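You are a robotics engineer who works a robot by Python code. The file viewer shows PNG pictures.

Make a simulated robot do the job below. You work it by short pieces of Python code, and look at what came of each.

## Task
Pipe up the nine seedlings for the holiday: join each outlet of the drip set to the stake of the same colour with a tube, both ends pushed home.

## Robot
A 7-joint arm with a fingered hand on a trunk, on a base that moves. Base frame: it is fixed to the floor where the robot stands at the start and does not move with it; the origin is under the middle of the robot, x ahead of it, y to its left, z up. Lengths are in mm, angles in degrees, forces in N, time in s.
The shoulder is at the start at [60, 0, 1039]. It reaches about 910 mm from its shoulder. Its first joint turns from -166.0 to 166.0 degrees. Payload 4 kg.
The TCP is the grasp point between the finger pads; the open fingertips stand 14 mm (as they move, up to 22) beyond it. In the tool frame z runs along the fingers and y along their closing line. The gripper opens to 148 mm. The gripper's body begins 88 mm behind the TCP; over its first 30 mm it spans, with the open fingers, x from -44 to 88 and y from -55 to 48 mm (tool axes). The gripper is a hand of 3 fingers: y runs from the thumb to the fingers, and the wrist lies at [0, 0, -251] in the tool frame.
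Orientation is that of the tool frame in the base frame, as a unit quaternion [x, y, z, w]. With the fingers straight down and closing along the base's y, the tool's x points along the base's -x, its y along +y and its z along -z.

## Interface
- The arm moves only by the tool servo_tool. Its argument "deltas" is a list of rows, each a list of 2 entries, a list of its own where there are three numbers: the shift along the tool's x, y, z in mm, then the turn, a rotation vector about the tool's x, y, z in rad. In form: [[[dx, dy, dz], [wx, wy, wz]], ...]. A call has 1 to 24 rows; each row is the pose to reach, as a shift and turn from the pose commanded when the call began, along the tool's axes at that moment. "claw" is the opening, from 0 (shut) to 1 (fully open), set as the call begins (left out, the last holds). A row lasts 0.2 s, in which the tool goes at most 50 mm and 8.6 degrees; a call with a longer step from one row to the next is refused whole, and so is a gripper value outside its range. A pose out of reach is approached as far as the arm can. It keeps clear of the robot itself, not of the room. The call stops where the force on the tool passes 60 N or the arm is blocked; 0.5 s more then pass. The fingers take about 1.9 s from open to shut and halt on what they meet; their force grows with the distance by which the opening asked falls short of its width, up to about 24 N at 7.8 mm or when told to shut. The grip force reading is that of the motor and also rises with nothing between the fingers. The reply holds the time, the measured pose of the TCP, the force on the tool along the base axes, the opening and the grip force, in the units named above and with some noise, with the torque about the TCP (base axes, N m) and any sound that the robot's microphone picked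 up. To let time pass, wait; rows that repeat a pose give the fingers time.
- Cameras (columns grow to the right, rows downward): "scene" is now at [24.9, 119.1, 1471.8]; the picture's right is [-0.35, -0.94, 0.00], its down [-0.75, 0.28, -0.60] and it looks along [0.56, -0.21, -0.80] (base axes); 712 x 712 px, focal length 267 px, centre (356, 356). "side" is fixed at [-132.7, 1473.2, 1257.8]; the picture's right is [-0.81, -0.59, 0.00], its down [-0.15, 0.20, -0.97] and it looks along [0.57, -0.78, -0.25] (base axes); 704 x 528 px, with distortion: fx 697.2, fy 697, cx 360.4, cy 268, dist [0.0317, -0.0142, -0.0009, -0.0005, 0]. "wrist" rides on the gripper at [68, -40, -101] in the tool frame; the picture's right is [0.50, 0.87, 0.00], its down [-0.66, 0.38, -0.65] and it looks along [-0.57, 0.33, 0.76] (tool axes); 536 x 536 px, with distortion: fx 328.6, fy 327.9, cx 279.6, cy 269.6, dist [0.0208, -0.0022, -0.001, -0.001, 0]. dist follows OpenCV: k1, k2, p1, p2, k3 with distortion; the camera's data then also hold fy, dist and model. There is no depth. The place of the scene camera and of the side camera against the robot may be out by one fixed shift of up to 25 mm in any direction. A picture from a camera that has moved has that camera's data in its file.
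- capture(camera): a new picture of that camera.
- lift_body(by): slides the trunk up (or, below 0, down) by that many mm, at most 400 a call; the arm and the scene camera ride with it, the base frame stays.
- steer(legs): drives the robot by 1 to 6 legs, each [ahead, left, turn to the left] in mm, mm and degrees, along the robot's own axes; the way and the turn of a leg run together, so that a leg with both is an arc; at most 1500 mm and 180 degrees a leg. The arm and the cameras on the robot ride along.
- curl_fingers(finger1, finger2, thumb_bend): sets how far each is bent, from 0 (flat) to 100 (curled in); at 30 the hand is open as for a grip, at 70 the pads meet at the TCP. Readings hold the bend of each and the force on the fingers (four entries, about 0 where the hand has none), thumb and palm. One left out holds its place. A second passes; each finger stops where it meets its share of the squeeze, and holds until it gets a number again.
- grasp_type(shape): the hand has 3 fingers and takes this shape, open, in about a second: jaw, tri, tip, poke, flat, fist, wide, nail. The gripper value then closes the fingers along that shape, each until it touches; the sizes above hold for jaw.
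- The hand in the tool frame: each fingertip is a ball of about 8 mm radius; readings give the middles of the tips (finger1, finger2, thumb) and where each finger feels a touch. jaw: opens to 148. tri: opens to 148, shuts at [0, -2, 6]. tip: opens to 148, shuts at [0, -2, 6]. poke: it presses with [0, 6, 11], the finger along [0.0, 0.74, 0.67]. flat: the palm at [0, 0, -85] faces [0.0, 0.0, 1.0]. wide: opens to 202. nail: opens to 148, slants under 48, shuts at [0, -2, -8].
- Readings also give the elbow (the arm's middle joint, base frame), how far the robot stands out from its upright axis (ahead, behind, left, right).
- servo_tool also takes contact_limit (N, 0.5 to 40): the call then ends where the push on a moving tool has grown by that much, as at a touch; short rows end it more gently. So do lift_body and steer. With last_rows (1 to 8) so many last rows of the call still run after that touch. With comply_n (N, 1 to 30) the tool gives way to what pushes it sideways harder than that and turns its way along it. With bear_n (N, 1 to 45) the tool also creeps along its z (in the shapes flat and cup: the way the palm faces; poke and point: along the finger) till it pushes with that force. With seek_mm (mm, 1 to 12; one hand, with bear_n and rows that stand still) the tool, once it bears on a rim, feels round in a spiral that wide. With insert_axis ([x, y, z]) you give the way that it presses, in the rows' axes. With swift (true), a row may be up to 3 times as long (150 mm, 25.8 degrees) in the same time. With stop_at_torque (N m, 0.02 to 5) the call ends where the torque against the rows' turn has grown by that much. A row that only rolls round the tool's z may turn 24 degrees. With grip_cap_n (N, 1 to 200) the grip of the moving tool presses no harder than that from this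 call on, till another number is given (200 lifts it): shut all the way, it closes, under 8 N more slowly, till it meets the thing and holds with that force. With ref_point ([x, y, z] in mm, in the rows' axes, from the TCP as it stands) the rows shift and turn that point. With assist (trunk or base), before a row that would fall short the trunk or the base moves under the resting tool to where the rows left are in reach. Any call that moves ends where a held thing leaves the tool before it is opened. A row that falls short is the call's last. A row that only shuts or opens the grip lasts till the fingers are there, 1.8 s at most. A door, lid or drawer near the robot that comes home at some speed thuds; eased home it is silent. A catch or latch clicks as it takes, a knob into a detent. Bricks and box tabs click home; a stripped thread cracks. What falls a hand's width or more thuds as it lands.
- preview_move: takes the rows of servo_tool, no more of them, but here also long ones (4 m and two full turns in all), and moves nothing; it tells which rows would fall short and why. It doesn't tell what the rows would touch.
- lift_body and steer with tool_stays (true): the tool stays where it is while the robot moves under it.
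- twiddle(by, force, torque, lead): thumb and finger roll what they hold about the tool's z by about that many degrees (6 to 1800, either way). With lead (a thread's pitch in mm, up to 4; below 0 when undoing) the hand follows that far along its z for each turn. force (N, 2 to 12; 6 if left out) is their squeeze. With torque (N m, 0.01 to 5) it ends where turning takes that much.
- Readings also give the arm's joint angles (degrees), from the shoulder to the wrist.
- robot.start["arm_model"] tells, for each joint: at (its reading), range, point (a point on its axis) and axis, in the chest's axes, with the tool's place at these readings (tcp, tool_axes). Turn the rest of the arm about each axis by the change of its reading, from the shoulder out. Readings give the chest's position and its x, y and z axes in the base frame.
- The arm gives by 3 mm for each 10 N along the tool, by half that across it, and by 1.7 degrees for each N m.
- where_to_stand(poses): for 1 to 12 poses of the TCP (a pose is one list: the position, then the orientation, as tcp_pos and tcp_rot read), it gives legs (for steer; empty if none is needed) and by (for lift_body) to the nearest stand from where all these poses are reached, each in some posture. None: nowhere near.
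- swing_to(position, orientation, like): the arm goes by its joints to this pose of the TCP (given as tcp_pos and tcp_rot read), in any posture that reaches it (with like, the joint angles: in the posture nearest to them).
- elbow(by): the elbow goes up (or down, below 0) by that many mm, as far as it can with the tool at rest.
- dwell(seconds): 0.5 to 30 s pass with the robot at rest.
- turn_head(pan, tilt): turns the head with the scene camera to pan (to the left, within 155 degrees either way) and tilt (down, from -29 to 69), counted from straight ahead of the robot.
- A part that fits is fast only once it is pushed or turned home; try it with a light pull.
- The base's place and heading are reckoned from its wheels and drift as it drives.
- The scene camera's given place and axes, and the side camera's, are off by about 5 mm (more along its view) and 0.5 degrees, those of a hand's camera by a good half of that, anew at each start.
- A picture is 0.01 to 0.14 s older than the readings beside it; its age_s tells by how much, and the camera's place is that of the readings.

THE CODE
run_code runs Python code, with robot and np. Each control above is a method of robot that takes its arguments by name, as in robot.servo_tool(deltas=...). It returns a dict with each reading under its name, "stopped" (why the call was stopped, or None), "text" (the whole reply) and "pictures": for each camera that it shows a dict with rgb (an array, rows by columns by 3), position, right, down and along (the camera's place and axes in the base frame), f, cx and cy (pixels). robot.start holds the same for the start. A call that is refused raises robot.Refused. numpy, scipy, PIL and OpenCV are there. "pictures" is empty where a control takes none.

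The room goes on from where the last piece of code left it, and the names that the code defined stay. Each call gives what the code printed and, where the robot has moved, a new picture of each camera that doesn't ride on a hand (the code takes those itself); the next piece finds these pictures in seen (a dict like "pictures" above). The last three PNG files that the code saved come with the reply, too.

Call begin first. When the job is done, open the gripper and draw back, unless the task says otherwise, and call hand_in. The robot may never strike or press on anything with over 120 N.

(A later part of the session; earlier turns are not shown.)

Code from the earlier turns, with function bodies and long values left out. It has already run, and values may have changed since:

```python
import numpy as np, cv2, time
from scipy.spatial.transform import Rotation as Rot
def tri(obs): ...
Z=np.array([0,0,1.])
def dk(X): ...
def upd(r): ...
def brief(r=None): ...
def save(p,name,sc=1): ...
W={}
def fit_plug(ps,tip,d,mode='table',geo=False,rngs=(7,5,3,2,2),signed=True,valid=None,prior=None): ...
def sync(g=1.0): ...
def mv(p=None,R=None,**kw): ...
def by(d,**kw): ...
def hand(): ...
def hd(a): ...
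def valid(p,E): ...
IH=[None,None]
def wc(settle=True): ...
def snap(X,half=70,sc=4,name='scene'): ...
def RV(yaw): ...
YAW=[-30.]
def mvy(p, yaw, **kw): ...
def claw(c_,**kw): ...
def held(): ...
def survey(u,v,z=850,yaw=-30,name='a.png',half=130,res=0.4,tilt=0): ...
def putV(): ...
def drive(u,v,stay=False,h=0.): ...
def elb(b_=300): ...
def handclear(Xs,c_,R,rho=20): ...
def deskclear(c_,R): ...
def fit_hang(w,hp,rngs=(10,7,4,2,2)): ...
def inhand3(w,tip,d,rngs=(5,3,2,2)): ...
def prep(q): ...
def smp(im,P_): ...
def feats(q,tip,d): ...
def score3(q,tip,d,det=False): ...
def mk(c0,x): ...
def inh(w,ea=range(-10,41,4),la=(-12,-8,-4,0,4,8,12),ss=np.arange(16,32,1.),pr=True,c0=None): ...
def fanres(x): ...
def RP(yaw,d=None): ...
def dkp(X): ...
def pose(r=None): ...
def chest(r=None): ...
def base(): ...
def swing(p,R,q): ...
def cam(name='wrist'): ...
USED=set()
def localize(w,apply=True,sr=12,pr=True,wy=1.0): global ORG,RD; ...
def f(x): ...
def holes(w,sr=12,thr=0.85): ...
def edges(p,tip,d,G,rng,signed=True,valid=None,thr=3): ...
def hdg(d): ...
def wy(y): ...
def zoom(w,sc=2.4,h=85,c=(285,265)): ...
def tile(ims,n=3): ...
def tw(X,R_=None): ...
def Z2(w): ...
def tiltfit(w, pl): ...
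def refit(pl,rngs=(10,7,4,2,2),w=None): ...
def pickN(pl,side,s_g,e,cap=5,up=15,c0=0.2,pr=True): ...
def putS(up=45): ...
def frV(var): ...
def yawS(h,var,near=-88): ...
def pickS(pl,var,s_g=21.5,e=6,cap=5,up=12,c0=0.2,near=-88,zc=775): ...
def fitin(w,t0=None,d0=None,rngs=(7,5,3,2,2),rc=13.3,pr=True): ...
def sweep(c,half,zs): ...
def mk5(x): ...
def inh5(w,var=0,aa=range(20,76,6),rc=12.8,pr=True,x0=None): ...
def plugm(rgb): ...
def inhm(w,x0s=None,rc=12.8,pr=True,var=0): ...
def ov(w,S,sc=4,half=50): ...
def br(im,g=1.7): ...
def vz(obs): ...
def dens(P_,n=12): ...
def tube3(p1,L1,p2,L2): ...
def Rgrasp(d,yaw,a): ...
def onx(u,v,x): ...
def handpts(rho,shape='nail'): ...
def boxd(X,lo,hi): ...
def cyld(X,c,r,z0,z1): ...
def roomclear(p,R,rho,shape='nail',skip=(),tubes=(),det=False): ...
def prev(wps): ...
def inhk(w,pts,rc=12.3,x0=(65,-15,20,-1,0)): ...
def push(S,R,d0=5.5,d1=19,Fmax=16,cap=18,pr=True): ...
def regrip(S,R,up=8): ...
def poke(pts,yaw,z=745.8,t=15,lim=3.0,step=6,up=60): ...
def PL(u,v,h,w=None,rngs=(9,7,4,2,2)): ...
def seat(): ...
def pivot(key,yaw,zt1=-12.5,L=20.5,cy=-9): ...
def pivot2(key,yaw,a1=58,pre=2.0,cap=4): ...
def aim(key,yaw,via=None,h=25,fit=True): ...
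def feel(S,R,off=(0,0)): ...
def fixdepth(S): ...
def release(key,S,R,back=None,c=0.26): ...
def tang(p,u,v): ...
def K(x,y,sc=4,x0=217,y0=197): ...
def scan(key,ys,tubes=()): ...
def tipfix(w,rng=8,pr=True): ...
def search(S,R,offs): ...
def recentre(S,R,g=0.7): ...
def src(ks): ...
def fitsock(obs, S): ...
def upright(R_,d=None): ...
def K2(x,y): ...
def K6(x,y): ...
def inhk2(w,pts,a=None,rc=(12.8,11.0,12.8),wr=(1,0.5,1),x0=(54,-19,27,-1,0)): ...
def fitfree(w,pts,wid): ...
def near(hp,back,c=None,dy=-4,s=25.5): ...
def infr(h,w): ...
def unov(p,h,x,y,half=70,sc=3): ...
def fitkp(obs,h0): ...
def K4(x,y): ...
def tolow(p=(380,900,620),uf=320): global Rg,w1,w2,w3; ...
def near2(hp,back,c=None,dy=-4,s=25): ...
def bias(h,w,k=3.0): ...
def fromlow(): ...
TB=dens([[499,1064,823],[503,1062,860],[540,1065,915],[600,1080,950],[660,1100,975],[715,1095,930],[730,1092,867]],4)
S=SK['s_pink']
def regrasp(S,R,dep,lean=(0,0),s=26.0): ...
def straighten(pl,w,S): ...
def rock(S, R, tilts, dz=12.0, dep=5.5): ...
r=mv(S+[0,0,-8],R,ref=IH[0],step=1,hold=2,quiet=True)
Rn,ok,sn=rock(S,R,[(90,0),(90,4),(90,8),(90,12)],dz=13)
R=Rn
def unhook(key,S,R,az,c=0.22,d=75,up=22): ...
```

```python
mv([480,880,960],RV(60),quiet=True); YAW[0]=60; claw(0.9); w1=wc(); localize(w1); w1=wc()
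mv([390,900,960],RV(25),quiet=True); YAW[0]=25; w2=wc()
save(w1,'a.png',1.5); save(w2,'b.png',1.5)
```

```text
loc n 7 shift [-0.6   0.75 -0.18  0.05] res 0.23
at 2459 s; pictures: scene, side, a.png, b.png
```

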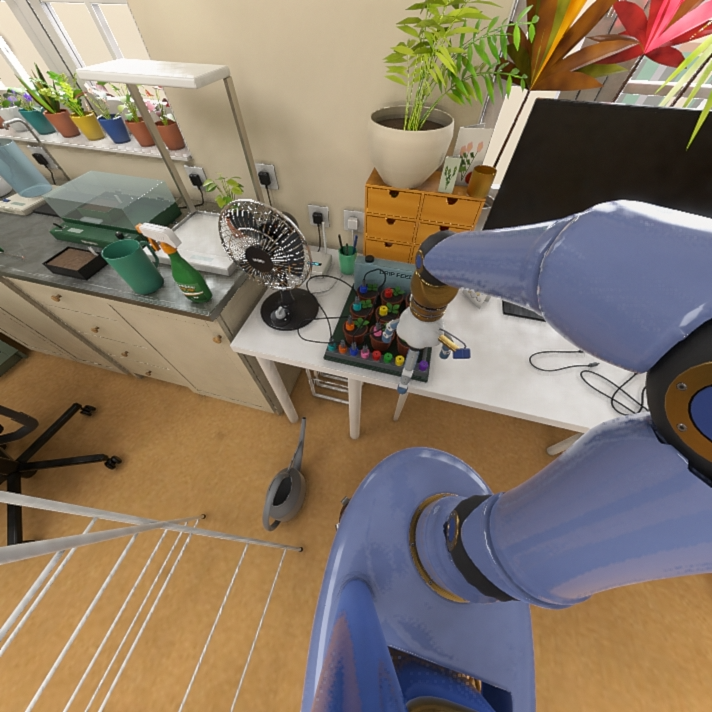

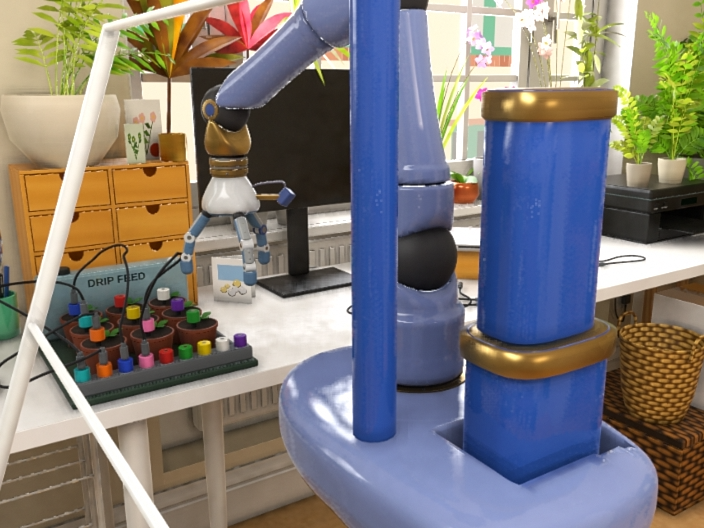

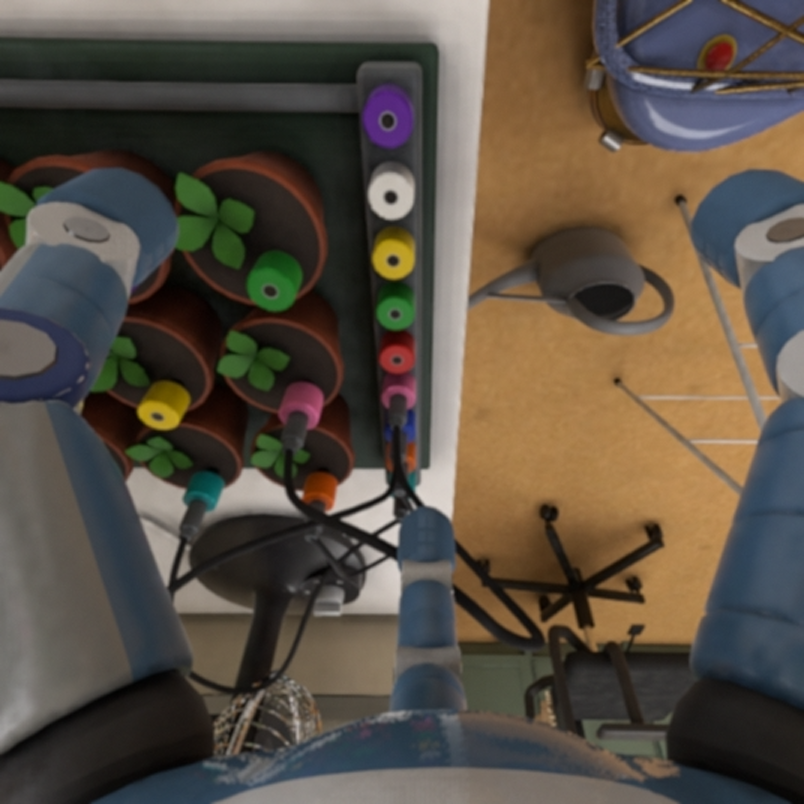

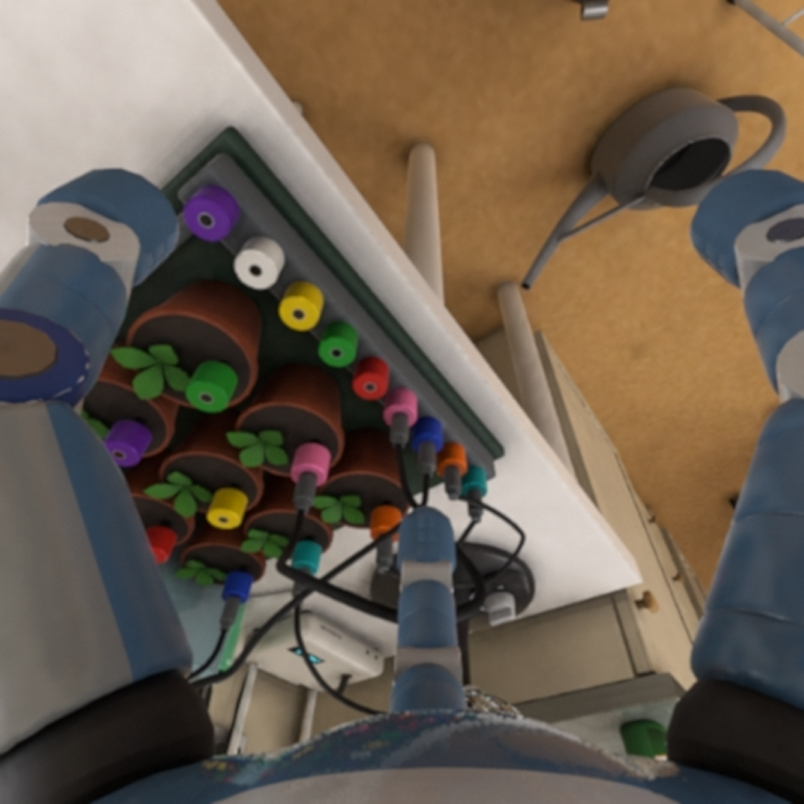

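```python
print(tri([(w1,535/1.5,640/1.5),(cam('side'),178,258)]))
upd(robot.grasp_type(shape='jaw')); claw(0.0,grip_cap_n=6); claw(0.0)
mvy([450,920,895],20,quiet=True)
r=mv([455,1140,890],step=5,contact_limit=3); a1=snap([480,1060,880],110,3,'side')
r=mv([400,1040,930],step=12,quiet=True); r=mv([400,900,960],step=20,quiet=True); upd(robot.dwell(seconds=1.5)); a2=snap([480,1060,880],110,3,'side')
save(tile([a1,a2],2),'a.png'); save(snap([520,1050,850],70,5),'b.png')
```

```text
(array([437.67, 983.27, 976.07]), [5.5, 5.5])
t 2477.7 pos [ 455.34 1139.16  890.71] F [-0.61 -0.35  0.1 ] w 0.0 gf 5.9 q [-29, 38, 25, 84, -17, 62, -52] stop None
at 2484 s; pictures: scene, side, a.png, b.png
```

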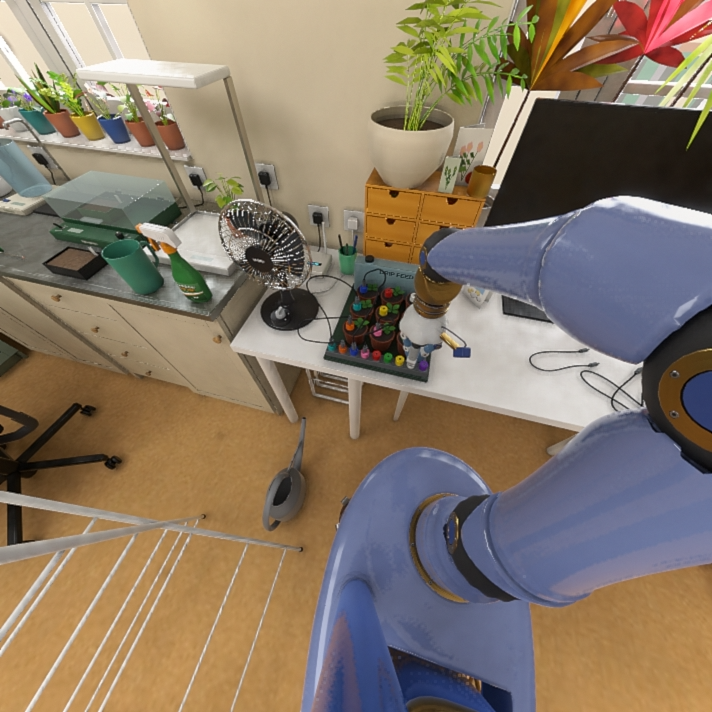

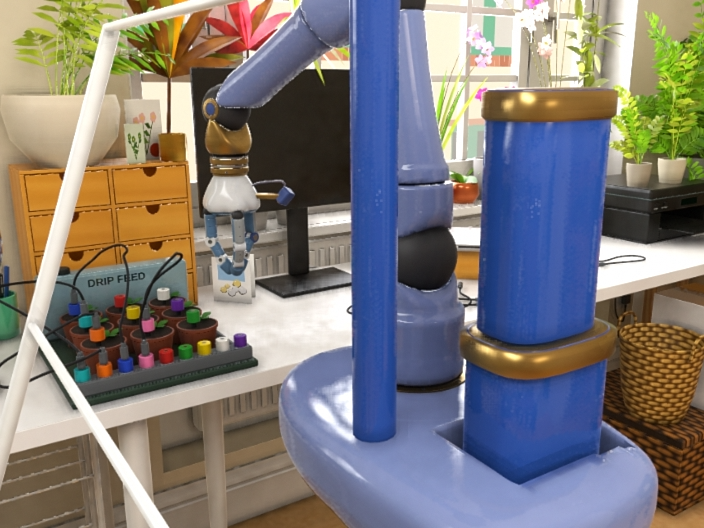

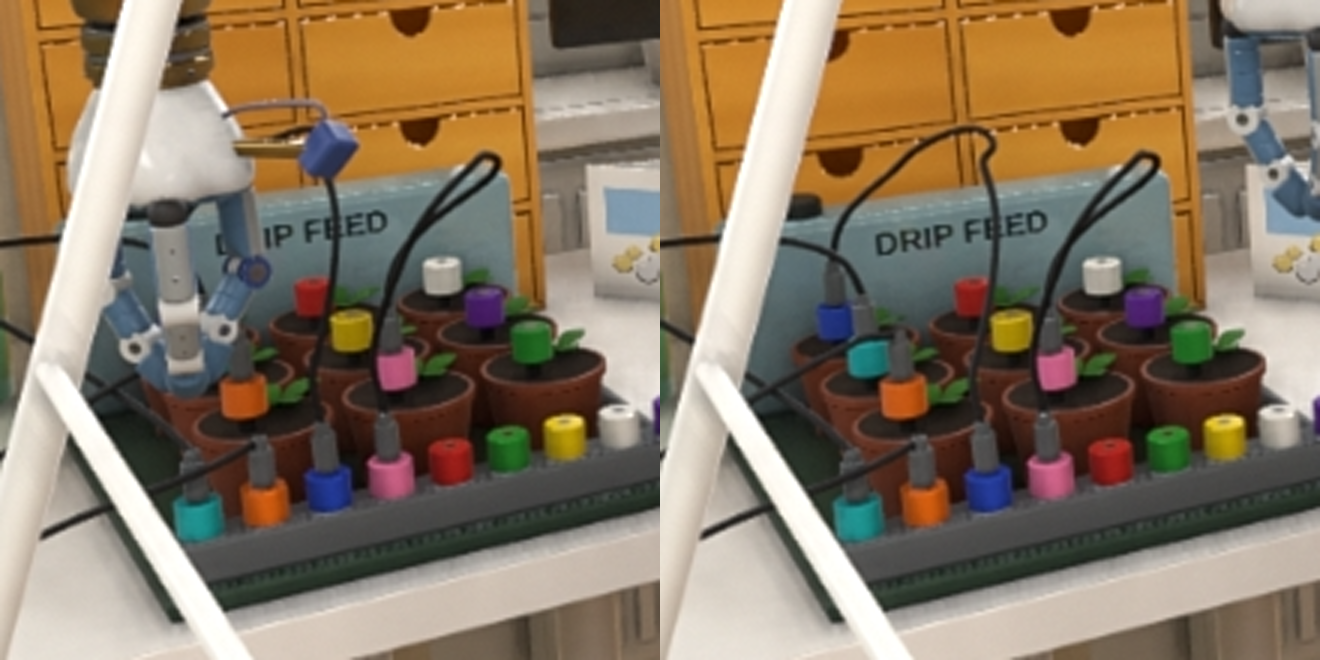

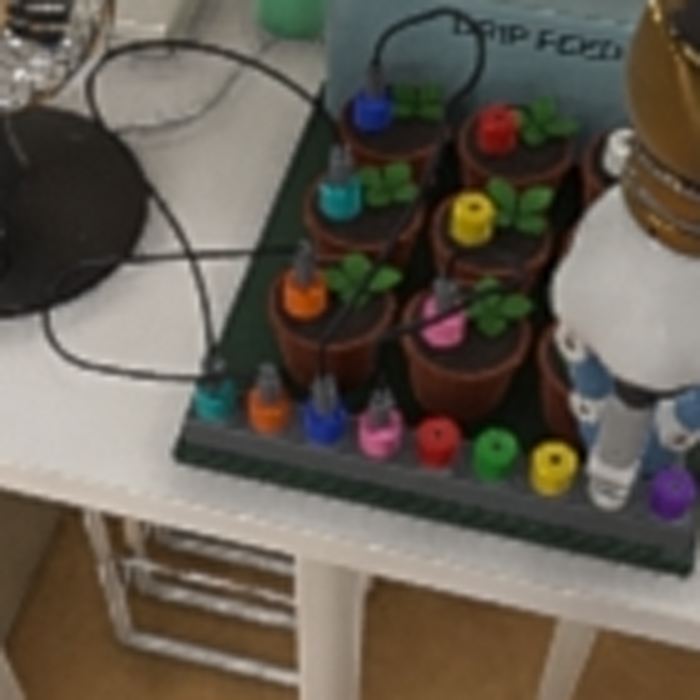

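```python
mvy([480,700,960],-60,quiet=True); upd(robot.grasp_type(shape='nail')); drive(100,560); elb(100)
survey(680,350,z=860,yaw=-200,half=150,res=0.4); brief(); save(W['a'],'b.png')
```

```text
base (array([ 95.76, 564.5 ]), -0.08232868096426316) None
t 2490.3 pos [547.96 501.22 960.51] F [-0.11  0.28 -0.5 ] w 147.6 gf 0.1 q [12, 11, 4, 110, -1, 60, -38] stop None 
t 2496.2 pos [734.5  360.16 860.31] F [-0.02  0.32  0.3 ] w 117.8 gf 0.0 q [9, 56, -23, 55, 20, 72, 81] stop None
at 2496 s; pictures: scene, side, a.png, b.png
```

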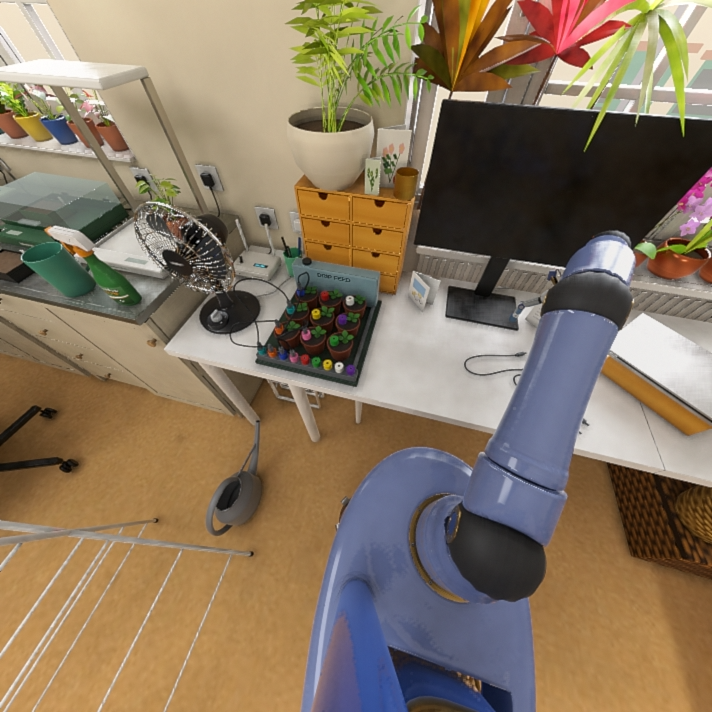

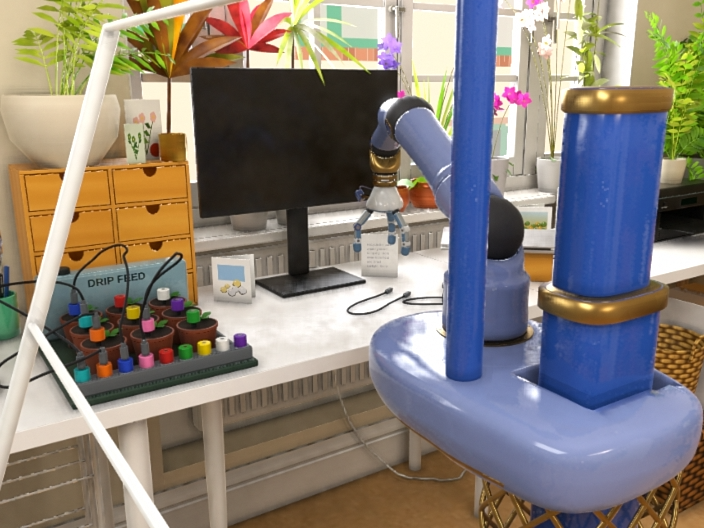

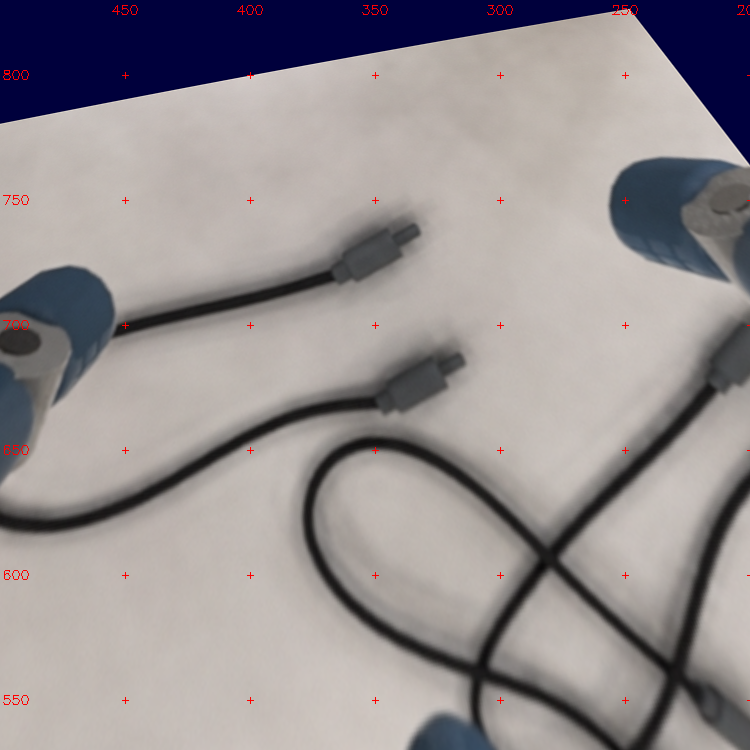

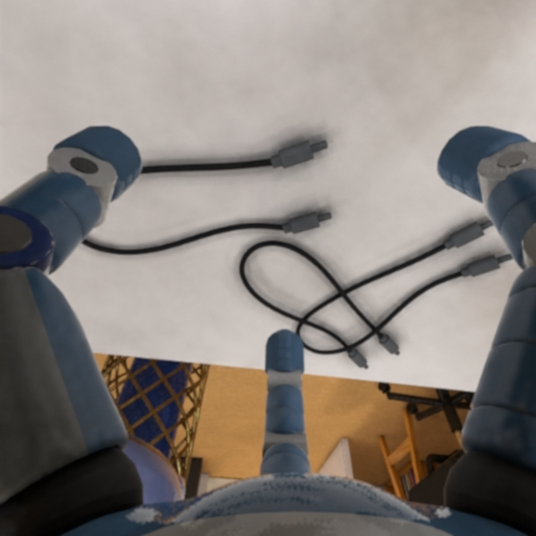

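```python
pl=PL(738,332,-62); ok=pickS(pl,0,s_g=22.8); print(ok)
if ok: save(br(seat(),1.2),'a.png')
```

```text
plug [738.91 332.75 742.4 ] -60.5 (0.15, [90])
refit [ 0.04 -1.3   0.  ] -60.5 (0.1, [122])
t 2504.6 pos [725.83 349.02 736.81] F [0.09 0.04 1.2 ] w 29.4 gf 0.1 q [4, 64, -29, 68, 28, 51, 116] stop stopped in row 11: the force on the tool changed by as much as was asked; the commanded pose now lies on the row's line, as far along as the tool got 
  tips [[11.8, 6.9, -7.5], [-11.5, 7.7, -9.4], [-0.1, -16.9, -8.5]] ff [2.7, 1.5, 0.0, 0.0, 4.3, 0.1] gf 3.4 touch [[8.1, 3.0, -6.8], [-11.8, 0.2, -6.9], [-0.6, -10.1, -7.4]] F [ 0.17 -0.15  0.  ]
True
  tips [[12.2, 6.0, -8.8], [-12.3, 6.4, -9.1], [-0.2, -15.3, -9.2]] ff [5.8, 3.3, 0.0, 0.0, 8.3, 0.0] gf 8.1 touch [[8.6, 2.8, -6.6], [-11.3, -0.6, -8.2], [-1.3, -10.7, -7.5]] F [ 0.46 -0.35 -0.6 ]
at 2512 s; pictures: scene, side, p.png, a.png
```

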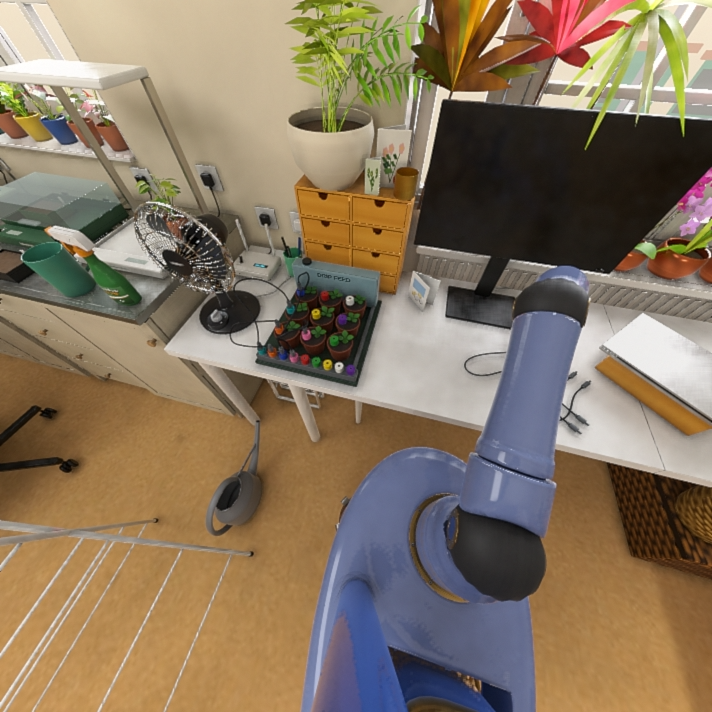

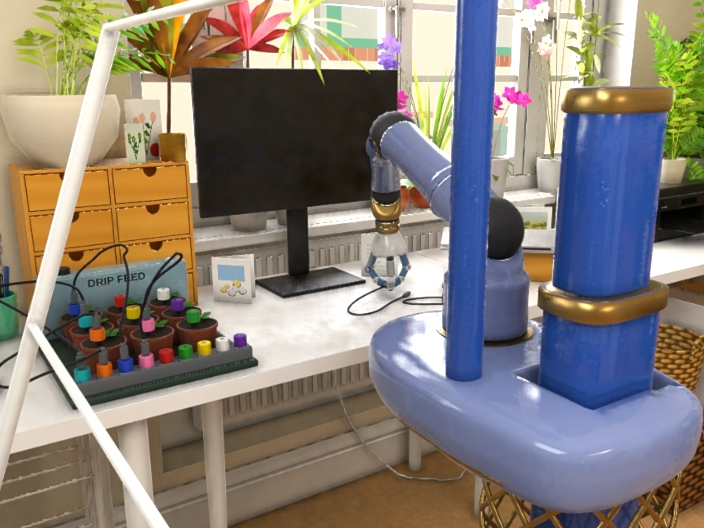

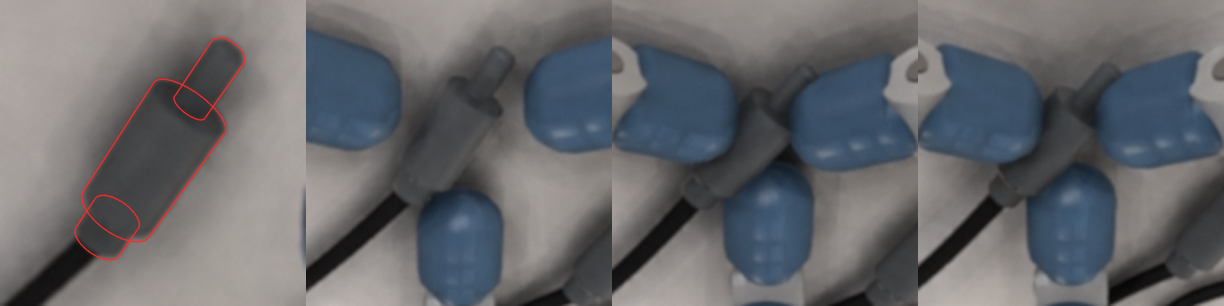

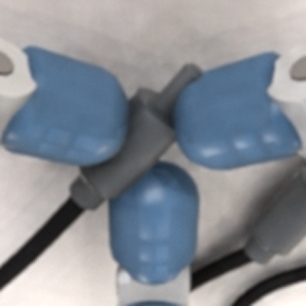

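```python
putS(); w=wc(); pl=fit_plug([w],pl[0],pl[1],valid=valid,rngs=(12,9,6,4,2,2)); print(pl[0],hdg(pl[1]),pl[3])
ok=pickS(pl,0,s_g=24.3); print(ok)
if ok: save(br(seat(),1.2),'a.png')
```

```text
[735.54 333.23 742.4 ] -70.27901525421876 (0.0, [101])
refit [-0.71 -0.34  0.  ] -70.0 (0.01, [123])
t 2525.1 pos [723.04 353.82 736.91] F [-0.7  -0.39  1.2 ] w 30.1 gf 0.0 q [2, 64, -31, 67, 29, 52, 126] stop stopped in row 12: the force on the tool changed by as much as was asked; the commanded pose now lies on the row's line, as far along as the tool got 
  tips [[9.7, 7.0, -9.4], [-11.1, 7.1, -9.6], [0.0, -15.9, -8.8]] ff [2.8, 2.6, 0.0, 0.0, 4.7, 0.0] gf 5.0 touch [[8.7, 1.0, -6.6], [-8.6, 1.5, -8.9], [-0.2, -11.1, -7.5]] F [-0.13  0.06 -0.2 ]
True
  tips [[8.1, 6.8, -10.4], [-10.5, 6.7, -9.9], [-0.1, -15.7, -7.8]] ff [5.1, 5.4, 0.0, 0.1, 8.6, 0.0] gf 7.9 touch [[7.0, 0.6, -5.2], [-6.9, 1.5, -6.7], [-0.4, -11.1, -8.0]] F [0.15 0.17 0.4 ]
at 2534 s; pictures: scene, side, p.png, a.png
```

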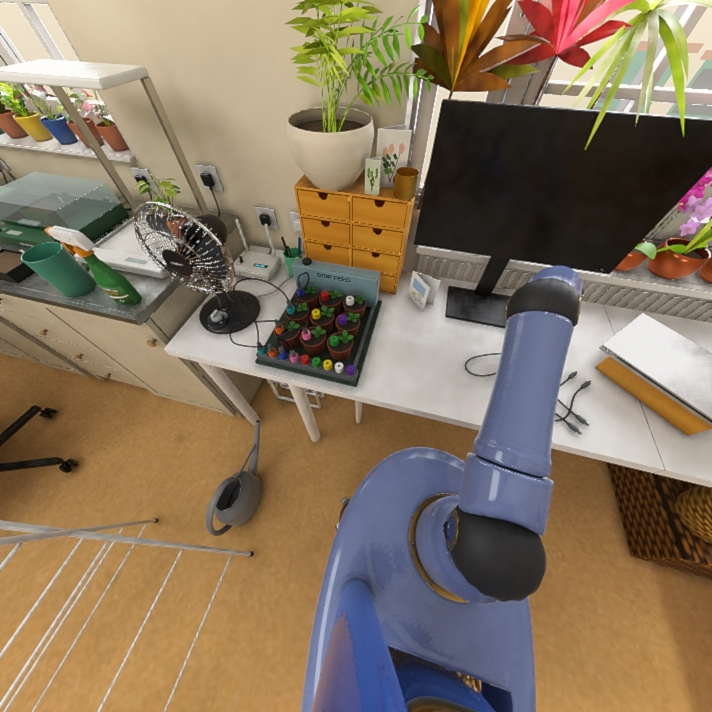

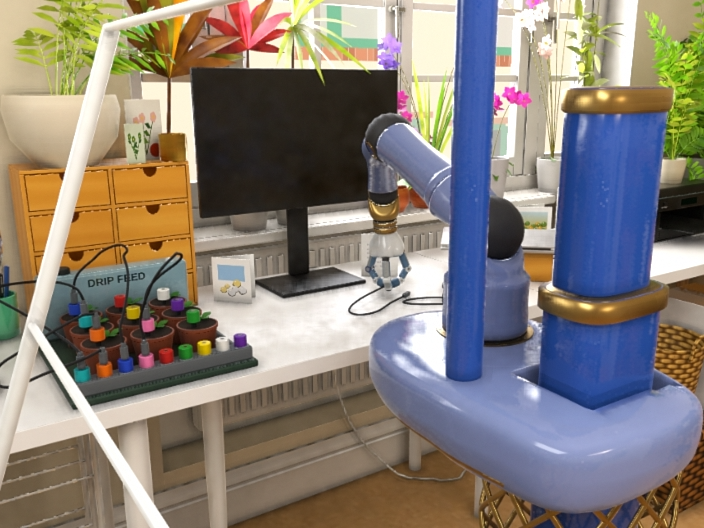

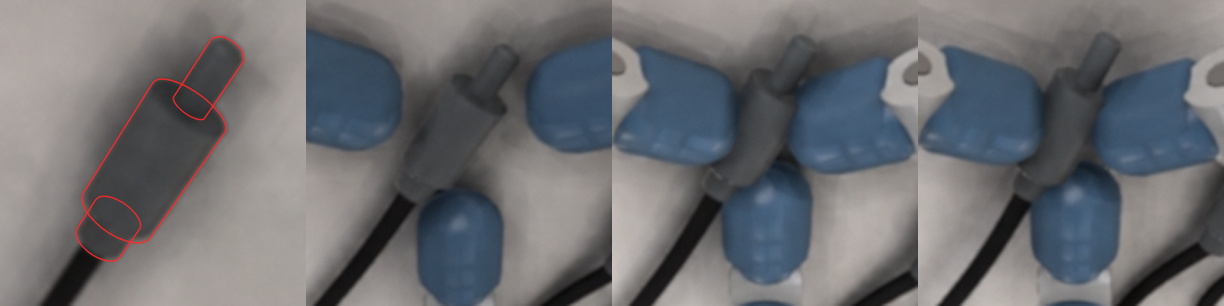

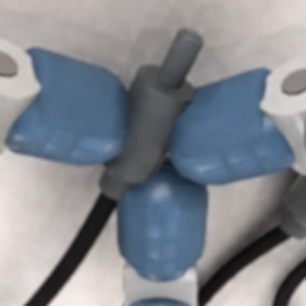

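```python
mvy([690,400,1040],-230,step=25,quiet=True); print(held())
mvy([640,600,1050],-90,step=25,quiet=True); print(held())
mvy([640,720,980],-85,step=25,quiet=True)
drive(100,770,stay=True); elb(100)
mvy([645,860,900],-85,step=20,quiet=True); w=wc(); localize(w,sr=16); hand()
ok=pivot('s_purple',-85,zt1=-14.5); print(ok)
```

```text
True
True
base (array([ 99.54, 758.97]), 0.21767131903573755) None
t 2551.0 pos [638.93 712.34 979.01] F [-0.72 -0.08  0.1 ] w 9.4 gf 7.7 q [2, 24, -4, 88, 2, 69, -12] stop None 
loc n 2 shift [-0.47 -2.74 -0.04  0.15] res 0.04
  tips [[7.2, 6.2, -8.5], [-7.6, 7.2, -8.6], [-0.1, -15.7, -7.8]] ff [6.4, 6.9, 0.0, 0.0, 10.5, 0.0] gf 8.3 touch [[5.5, 2.5, -5.6], [-6.3, 1.5, -5.5], [0.2, -9.7, -7.4]] F [-0.19  0.46 -0.5 ]
loc n 3 shift [-0.5   0.92  0.04 -0.18] res 0.23
loc n 3 shift [ 0.64 -0.26 -0.41  0.11] res 0.32
pivot F [3.6, 3.6, 5.2, 6.6, 5.0, 0.2, 0.5]
  tips [[8.7, 7.6, -7.9], [-6.7, 8.2, -8.8], [0.1, -15.5, -7.1]] ff [3.3, 3.2, 0.0, 0.1, 5.1, 0.0] gf 3.9 touch [[7.4, 1.7, -5.6], [-6.7, 2.6, -10.5], [0.8, -9.4, -6.0]] F [-0.21  2.4   0.5 ]
  tips [[6.9, 7.0, -8.8], [-7.5, 7.4, -10.2], [0.1, -15.5, -7.1]] ff [6.6, 7.1, 0.1, 0.1, 10.2, 0.1] gf 8.2 touch [[5.1, 2.7, -7.2], [-4.3, 3.2, -9.9], [0.1, -9.8, -7.6]] F [-0.78 -0.2   0.  ]
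inhand tip [22.68 -6.66  8.86] d [ 0.76 -0.09  0.65] x [40.24 -6.56 29.   -4.03 -1.8 ] err 32.4 r [12.  12.  11.5] s [24.6 36.4 26.7] []
True
at 2576 s; pictures: scene, side, p.png
```

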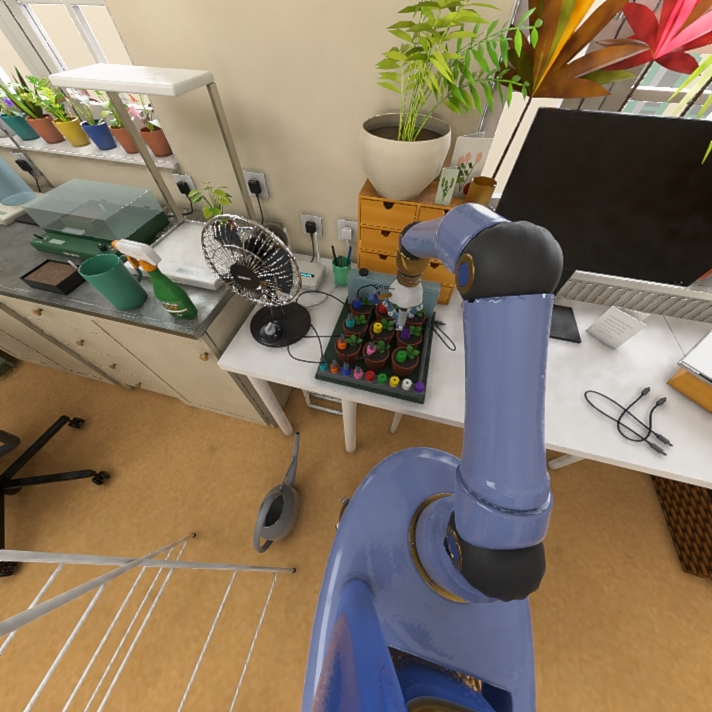

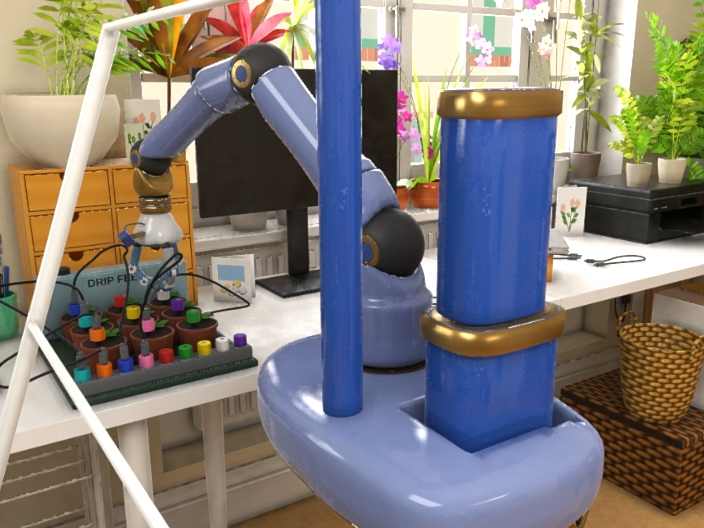

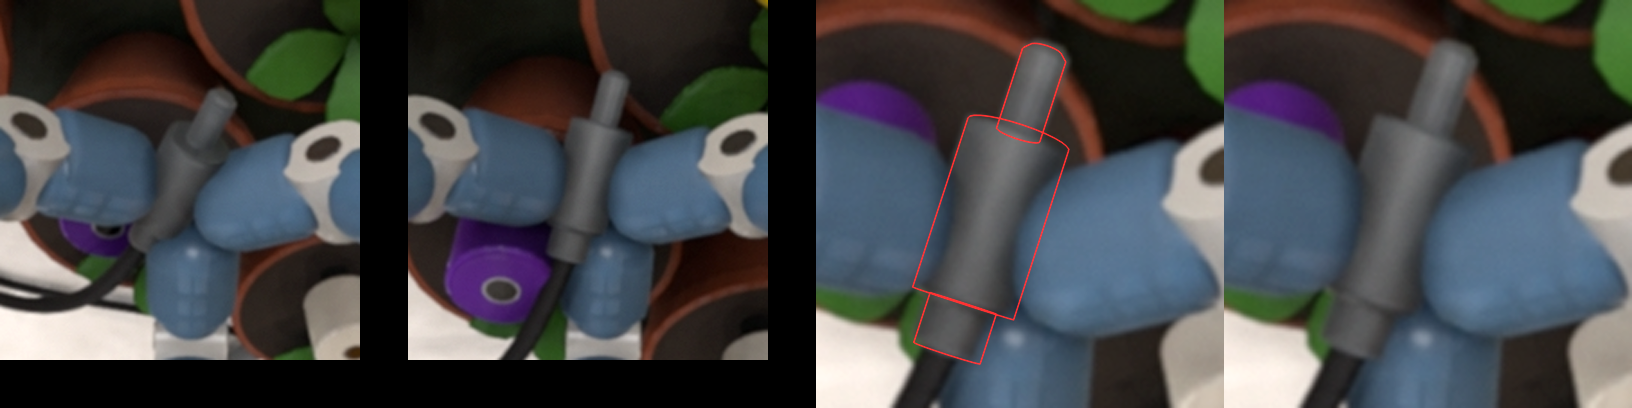

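```python
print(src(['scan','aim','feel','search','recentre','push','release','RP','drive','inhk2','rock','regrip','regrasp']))
print(IH, pose(), base())
```

```text
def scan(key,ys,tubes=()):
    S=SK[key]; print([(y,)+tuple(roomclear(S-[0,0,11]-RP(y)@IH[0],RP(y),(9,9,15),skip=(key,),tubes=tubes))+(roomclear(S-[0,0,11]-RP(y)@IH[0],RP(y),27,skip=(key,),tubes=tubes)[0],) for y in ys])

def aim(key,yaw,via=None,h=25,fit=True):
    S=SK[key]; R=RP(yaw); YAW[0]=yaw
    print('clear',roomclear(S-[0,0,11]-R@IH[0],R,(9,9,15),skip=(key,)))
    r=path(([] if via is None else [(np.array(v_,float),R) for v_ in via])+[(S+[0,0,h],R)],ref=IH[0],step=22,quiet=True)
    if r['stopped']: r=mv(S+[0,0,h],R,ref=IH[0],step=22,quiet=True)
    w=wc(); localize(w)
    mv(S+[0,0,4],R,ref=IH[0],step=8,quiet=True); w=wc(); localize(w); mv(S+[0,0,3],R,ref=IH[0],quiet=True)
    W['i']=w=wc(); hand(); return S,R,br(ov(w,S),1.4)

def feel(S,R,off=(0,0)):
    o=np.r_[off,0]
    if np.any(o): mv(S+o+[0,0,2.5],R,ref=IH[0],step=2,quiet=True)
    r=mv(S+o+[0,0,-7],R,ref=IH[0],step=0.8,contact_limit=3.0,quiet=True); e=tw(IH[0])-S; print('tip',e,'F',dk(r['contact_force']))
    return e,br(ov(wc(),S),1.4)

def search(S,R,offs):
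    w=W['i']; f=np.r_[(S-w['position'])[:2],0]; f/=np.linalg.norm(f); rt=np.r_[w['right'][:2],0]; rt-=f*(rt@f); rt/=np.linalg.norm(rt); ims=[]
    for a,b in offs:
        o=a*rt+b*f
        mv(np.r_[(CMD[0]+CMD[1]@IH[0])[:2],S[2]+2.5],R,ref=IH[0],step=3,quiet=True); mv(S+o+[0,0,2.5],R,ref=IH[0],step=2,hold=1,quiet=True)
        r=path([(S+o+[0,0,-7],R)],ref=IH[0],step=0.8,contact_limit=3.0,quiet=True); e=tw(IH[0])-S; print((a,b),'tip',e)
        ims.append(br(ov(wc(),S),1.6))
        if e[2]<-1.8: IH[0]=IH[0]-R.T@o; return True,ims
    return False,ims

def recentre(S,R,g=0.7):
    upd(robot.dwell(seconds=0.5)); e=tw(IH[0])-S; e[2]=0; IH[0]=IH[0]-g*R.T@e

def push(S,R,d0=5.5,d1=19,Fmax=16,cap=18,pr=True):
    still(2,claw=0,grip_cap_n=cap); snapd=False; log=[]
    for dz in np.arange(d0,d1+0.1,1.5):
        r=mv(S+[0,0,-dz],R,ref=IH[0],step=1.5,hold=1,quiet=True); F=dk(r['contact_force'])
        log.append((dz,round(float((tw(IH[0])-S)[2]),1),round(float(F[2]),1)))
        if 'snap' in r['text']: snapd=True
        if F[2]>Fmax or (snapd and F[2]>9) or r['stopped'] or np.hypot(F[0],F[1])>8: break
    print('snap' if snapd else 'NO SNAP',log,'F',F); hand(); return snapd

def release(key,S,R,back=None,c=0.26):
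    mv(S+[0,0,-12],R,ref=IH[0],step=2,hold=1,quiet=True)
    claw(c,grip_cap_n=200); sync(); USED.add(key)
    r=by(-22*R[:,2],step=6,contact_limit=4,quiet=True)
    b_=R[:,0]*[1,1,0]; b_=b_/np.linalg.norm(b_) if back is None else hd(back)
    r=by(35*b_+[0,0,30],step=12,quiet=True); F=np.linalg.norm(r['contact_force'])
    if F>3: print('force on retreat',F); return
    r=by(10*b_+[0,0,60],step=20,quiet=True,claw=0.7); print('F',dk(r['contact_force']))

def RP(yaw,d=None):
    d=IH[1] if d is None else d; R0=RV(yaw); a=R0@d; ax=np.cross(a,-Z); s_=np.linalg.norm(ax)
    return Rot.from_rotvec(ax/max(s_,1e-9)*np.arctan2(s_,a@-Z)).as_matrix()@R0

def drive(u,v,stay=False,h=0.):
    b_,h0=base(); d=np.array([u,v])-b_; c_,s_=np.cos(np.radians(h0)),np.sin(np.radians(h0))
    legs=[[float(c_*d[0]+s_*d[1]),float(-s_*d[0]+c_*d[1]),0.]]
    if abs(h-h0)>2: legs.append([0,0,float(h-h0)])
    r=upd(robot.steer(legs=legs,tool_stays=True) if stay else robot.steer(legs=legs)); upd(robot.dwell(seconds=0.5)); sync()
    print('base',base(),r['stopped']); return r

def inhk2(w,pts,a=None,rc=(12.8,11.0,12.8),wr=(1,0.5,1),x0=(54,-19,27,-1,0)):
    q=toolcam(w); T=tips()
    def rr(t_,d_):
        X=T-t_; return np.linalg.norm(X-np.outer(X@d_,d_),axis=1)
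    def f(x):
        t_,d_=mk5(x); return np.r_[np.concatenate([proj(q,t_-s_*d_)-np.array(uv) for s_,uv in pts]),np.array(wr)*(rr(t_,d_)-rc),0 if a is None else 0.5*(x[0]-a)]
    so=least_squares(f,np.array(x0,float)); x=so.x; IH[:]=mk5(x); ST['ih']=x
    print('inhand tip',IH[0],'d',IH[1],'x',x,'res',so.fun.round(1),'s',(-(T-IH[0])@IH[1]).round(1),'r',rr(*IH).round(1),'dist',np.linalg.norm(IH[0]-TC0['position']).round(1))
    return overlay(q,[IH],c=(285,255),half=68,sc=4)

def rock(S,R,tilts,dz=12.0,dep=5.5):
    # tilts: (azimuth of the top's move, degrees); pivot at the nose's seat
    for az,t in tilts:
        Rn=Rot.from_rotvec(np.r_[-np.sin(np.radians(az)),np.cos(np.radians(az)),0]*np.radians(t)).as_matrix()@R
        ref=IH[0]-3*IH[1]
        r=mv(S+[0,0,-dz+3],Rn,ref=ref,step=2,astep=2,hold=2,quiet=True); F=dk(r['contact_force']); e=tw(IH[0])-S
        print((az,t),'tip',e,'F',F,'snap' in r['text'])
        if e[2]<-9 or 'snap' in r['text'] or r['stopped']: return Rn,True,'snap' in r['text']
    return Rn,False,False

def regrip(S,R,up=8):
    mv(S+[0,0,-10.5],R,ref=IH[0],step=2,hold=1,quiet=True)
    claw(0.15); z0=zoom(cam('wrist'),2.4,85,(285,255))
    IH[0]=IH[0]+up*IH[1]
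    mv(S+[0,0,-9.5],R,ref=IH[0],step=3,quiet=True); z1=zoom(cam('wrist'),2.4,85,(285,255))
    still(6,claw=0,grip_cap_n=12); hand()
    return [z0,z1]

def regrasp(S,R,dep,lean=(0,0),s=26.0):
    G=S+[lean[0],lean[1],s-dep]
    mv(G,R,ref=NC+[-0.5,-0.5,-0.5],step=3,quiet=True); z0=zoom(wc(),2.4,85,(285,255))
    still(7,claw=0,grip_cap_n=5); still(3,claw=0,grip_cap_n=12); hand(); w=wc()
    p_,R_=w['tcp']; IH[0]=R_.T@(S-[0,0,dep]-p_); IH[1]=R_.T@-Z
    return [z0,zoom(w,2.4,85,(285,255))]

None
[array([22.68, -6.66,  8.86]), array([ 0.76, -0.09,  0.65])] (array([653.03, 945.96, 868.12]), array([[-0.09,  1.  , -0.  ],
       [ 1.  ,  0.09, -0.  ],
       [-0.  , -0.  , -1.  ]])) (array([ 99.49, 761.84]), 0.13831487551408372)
at 2576 s; pictures: none, as the robot has not moved
```

```python
w=wc(); hand()
save(zoom(w,6,68,(285,255)),'a.png') if True else None
scan('o_red',[-85,-60,-40,-20,-10,0,10,20,40],tubes=[TB])
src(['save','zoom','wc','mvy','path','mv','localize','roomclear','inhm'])
```

```text
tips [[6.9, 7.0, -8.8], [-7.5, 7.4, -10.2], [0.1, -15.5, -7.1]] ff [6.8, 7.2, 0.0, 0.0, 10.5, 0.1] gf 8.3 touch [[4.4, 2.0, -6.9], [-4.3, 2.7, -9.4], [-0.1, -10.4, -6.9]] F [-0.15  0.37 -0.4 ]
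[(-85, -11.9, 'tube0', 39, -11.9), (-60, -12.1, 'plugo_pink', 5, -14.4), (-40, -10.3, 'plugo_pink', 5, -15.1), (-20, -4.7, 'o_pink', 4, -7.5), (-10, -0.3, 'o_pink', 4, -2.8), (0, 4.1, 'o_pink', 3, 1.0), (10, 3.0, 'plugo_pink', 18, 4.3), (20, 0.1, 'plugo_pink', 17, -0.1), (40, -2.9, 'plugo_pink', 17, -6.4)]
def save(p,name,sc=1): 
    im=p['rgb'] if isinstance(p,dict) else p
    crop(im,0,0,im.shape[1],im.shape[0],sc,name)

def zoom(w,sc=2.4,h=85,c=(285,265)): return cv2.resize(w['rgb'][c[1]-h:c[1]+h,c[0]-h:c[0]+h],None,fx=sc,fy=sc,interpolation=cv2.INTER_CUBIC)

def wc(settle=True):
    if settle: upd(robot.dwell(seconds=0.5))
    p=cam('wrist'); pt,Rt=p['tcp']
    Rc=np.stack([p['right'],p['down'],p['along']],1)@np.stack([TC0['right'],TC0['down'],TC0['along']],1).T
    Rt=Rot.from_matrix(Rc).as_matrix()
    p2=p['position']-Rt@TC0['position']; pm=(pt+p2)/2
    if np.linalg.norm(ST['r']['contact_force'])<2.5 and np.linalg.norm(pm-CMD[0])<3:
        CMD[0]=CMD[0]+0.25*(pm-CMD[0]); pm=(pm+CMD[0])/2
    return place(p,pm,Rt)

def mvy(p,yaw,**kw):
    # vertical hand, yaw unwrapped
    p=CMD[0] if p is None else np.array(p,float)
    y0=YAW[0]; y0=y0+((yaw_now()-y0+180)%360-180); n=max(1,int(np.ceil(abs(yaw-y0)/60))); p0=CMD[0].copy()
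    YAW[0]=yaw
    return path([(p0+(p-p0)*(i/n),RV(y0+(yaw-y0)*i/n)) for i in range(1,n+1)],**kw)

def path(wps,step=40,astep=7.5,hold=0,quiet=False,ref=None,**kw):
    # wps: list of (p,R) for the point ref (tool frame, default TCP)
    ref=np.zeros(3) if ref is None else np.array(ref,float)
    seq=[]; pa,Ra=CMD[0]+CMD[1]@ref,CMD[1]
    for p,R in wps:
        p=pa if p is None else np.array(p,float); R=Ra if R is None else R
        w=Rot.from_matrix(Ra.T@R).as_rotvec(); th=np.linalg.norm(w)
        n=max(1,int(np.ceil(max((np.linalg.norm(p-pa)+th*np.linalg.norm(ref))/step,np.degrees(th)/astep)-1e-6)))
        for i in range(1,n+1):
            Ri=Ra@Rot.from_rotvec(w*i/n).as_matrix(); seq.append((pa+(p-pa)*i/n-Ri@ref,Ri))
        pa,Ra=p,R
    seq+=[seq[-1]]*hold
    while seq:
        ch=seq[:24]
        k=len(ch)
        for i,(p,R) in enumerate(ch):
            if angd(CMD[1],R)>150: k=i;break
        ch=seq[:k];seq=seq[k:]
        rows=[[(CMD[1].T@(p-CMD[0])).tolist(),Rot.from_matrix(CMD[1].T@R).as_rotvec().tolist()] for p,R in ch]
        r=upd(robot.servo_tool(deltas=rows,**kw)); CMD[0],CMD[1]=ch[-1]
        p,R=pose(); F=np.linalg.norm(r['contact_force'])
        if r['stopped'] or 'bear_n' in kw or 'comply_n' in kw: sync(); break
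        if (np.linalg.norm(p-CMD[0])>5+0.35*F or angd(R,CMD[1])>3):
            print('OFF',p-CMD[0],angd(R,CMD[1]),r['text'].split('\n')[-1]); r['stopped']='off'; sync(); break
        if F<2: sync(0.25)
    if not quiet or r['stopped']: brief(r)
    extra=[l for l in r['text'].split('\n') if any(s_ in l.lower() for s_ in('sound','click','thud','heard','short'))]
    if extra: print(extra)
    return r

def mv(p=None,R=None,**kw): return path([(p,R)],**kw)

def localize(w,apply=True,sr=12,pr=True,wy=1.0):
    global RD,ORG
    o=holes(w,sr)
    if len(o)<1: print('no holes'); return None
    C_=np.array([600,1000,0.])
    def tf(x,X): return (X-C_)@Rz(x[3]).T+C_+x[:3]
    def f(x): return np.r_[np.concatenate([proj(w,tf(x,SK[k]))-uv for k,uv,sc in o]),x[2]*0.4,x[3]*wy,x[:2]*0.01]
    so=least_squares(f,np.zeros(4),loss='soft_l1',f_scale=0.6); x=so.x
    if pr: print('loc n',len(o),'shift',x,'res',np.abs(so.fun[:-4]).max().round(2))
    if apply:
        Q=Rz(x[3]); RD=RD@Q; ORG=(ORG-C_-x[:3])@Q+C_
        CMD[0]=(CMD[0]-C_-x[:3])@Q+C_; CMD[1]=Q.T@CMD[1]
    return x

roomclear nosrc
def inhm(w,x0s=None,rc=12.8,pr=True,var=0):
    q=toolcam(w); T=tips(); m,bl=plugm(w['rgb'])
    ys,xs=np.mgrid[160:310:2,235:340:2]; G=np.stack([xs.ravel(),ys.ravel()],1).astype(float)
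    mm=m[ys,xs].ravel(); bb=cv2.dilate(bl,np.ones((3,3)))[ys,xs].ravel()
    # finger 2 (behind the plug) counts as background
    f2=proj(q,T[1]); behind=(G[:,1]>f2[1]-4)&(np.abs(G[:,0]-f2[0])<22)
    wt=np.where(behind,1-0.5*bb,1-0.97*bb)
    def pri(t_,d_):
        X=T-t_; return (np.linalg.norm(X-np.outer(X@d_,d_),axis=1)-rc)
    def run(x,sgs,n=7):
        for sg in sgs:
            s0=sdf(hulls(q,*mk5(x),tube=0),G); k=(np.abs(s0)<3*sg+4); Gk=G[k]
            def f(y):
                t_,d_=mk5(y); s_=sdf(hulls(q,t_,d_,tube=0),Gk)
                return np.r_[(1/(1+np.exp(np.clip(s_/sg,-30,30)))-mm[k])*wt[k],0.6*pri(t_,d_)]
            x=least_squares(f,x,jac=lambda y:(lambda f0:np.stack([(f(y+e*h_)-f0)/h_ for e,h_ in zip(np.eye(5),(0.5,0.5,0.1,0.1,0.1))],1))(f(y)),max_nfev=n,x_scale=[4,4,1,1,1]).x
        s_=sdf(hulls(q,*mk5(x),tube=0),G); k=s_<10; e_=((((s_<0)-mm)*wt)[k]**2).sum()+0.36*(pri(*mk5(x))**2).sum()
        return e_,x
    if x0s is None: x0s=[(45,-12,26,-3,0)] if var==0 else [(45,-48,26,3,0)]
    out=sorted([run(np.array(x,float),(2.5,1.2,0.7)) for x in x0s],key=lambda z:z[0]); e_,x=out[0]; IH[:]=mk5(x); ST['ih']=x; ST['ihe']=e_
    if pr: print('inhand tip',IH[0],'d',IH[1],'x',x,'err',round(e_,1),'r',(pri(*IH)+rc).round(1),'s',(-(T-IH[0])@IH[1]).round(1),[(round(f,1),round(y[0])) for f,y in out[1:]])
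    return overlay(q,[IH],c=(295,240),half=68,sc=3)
at 2577 s; pictures: scene, side, a.png
```

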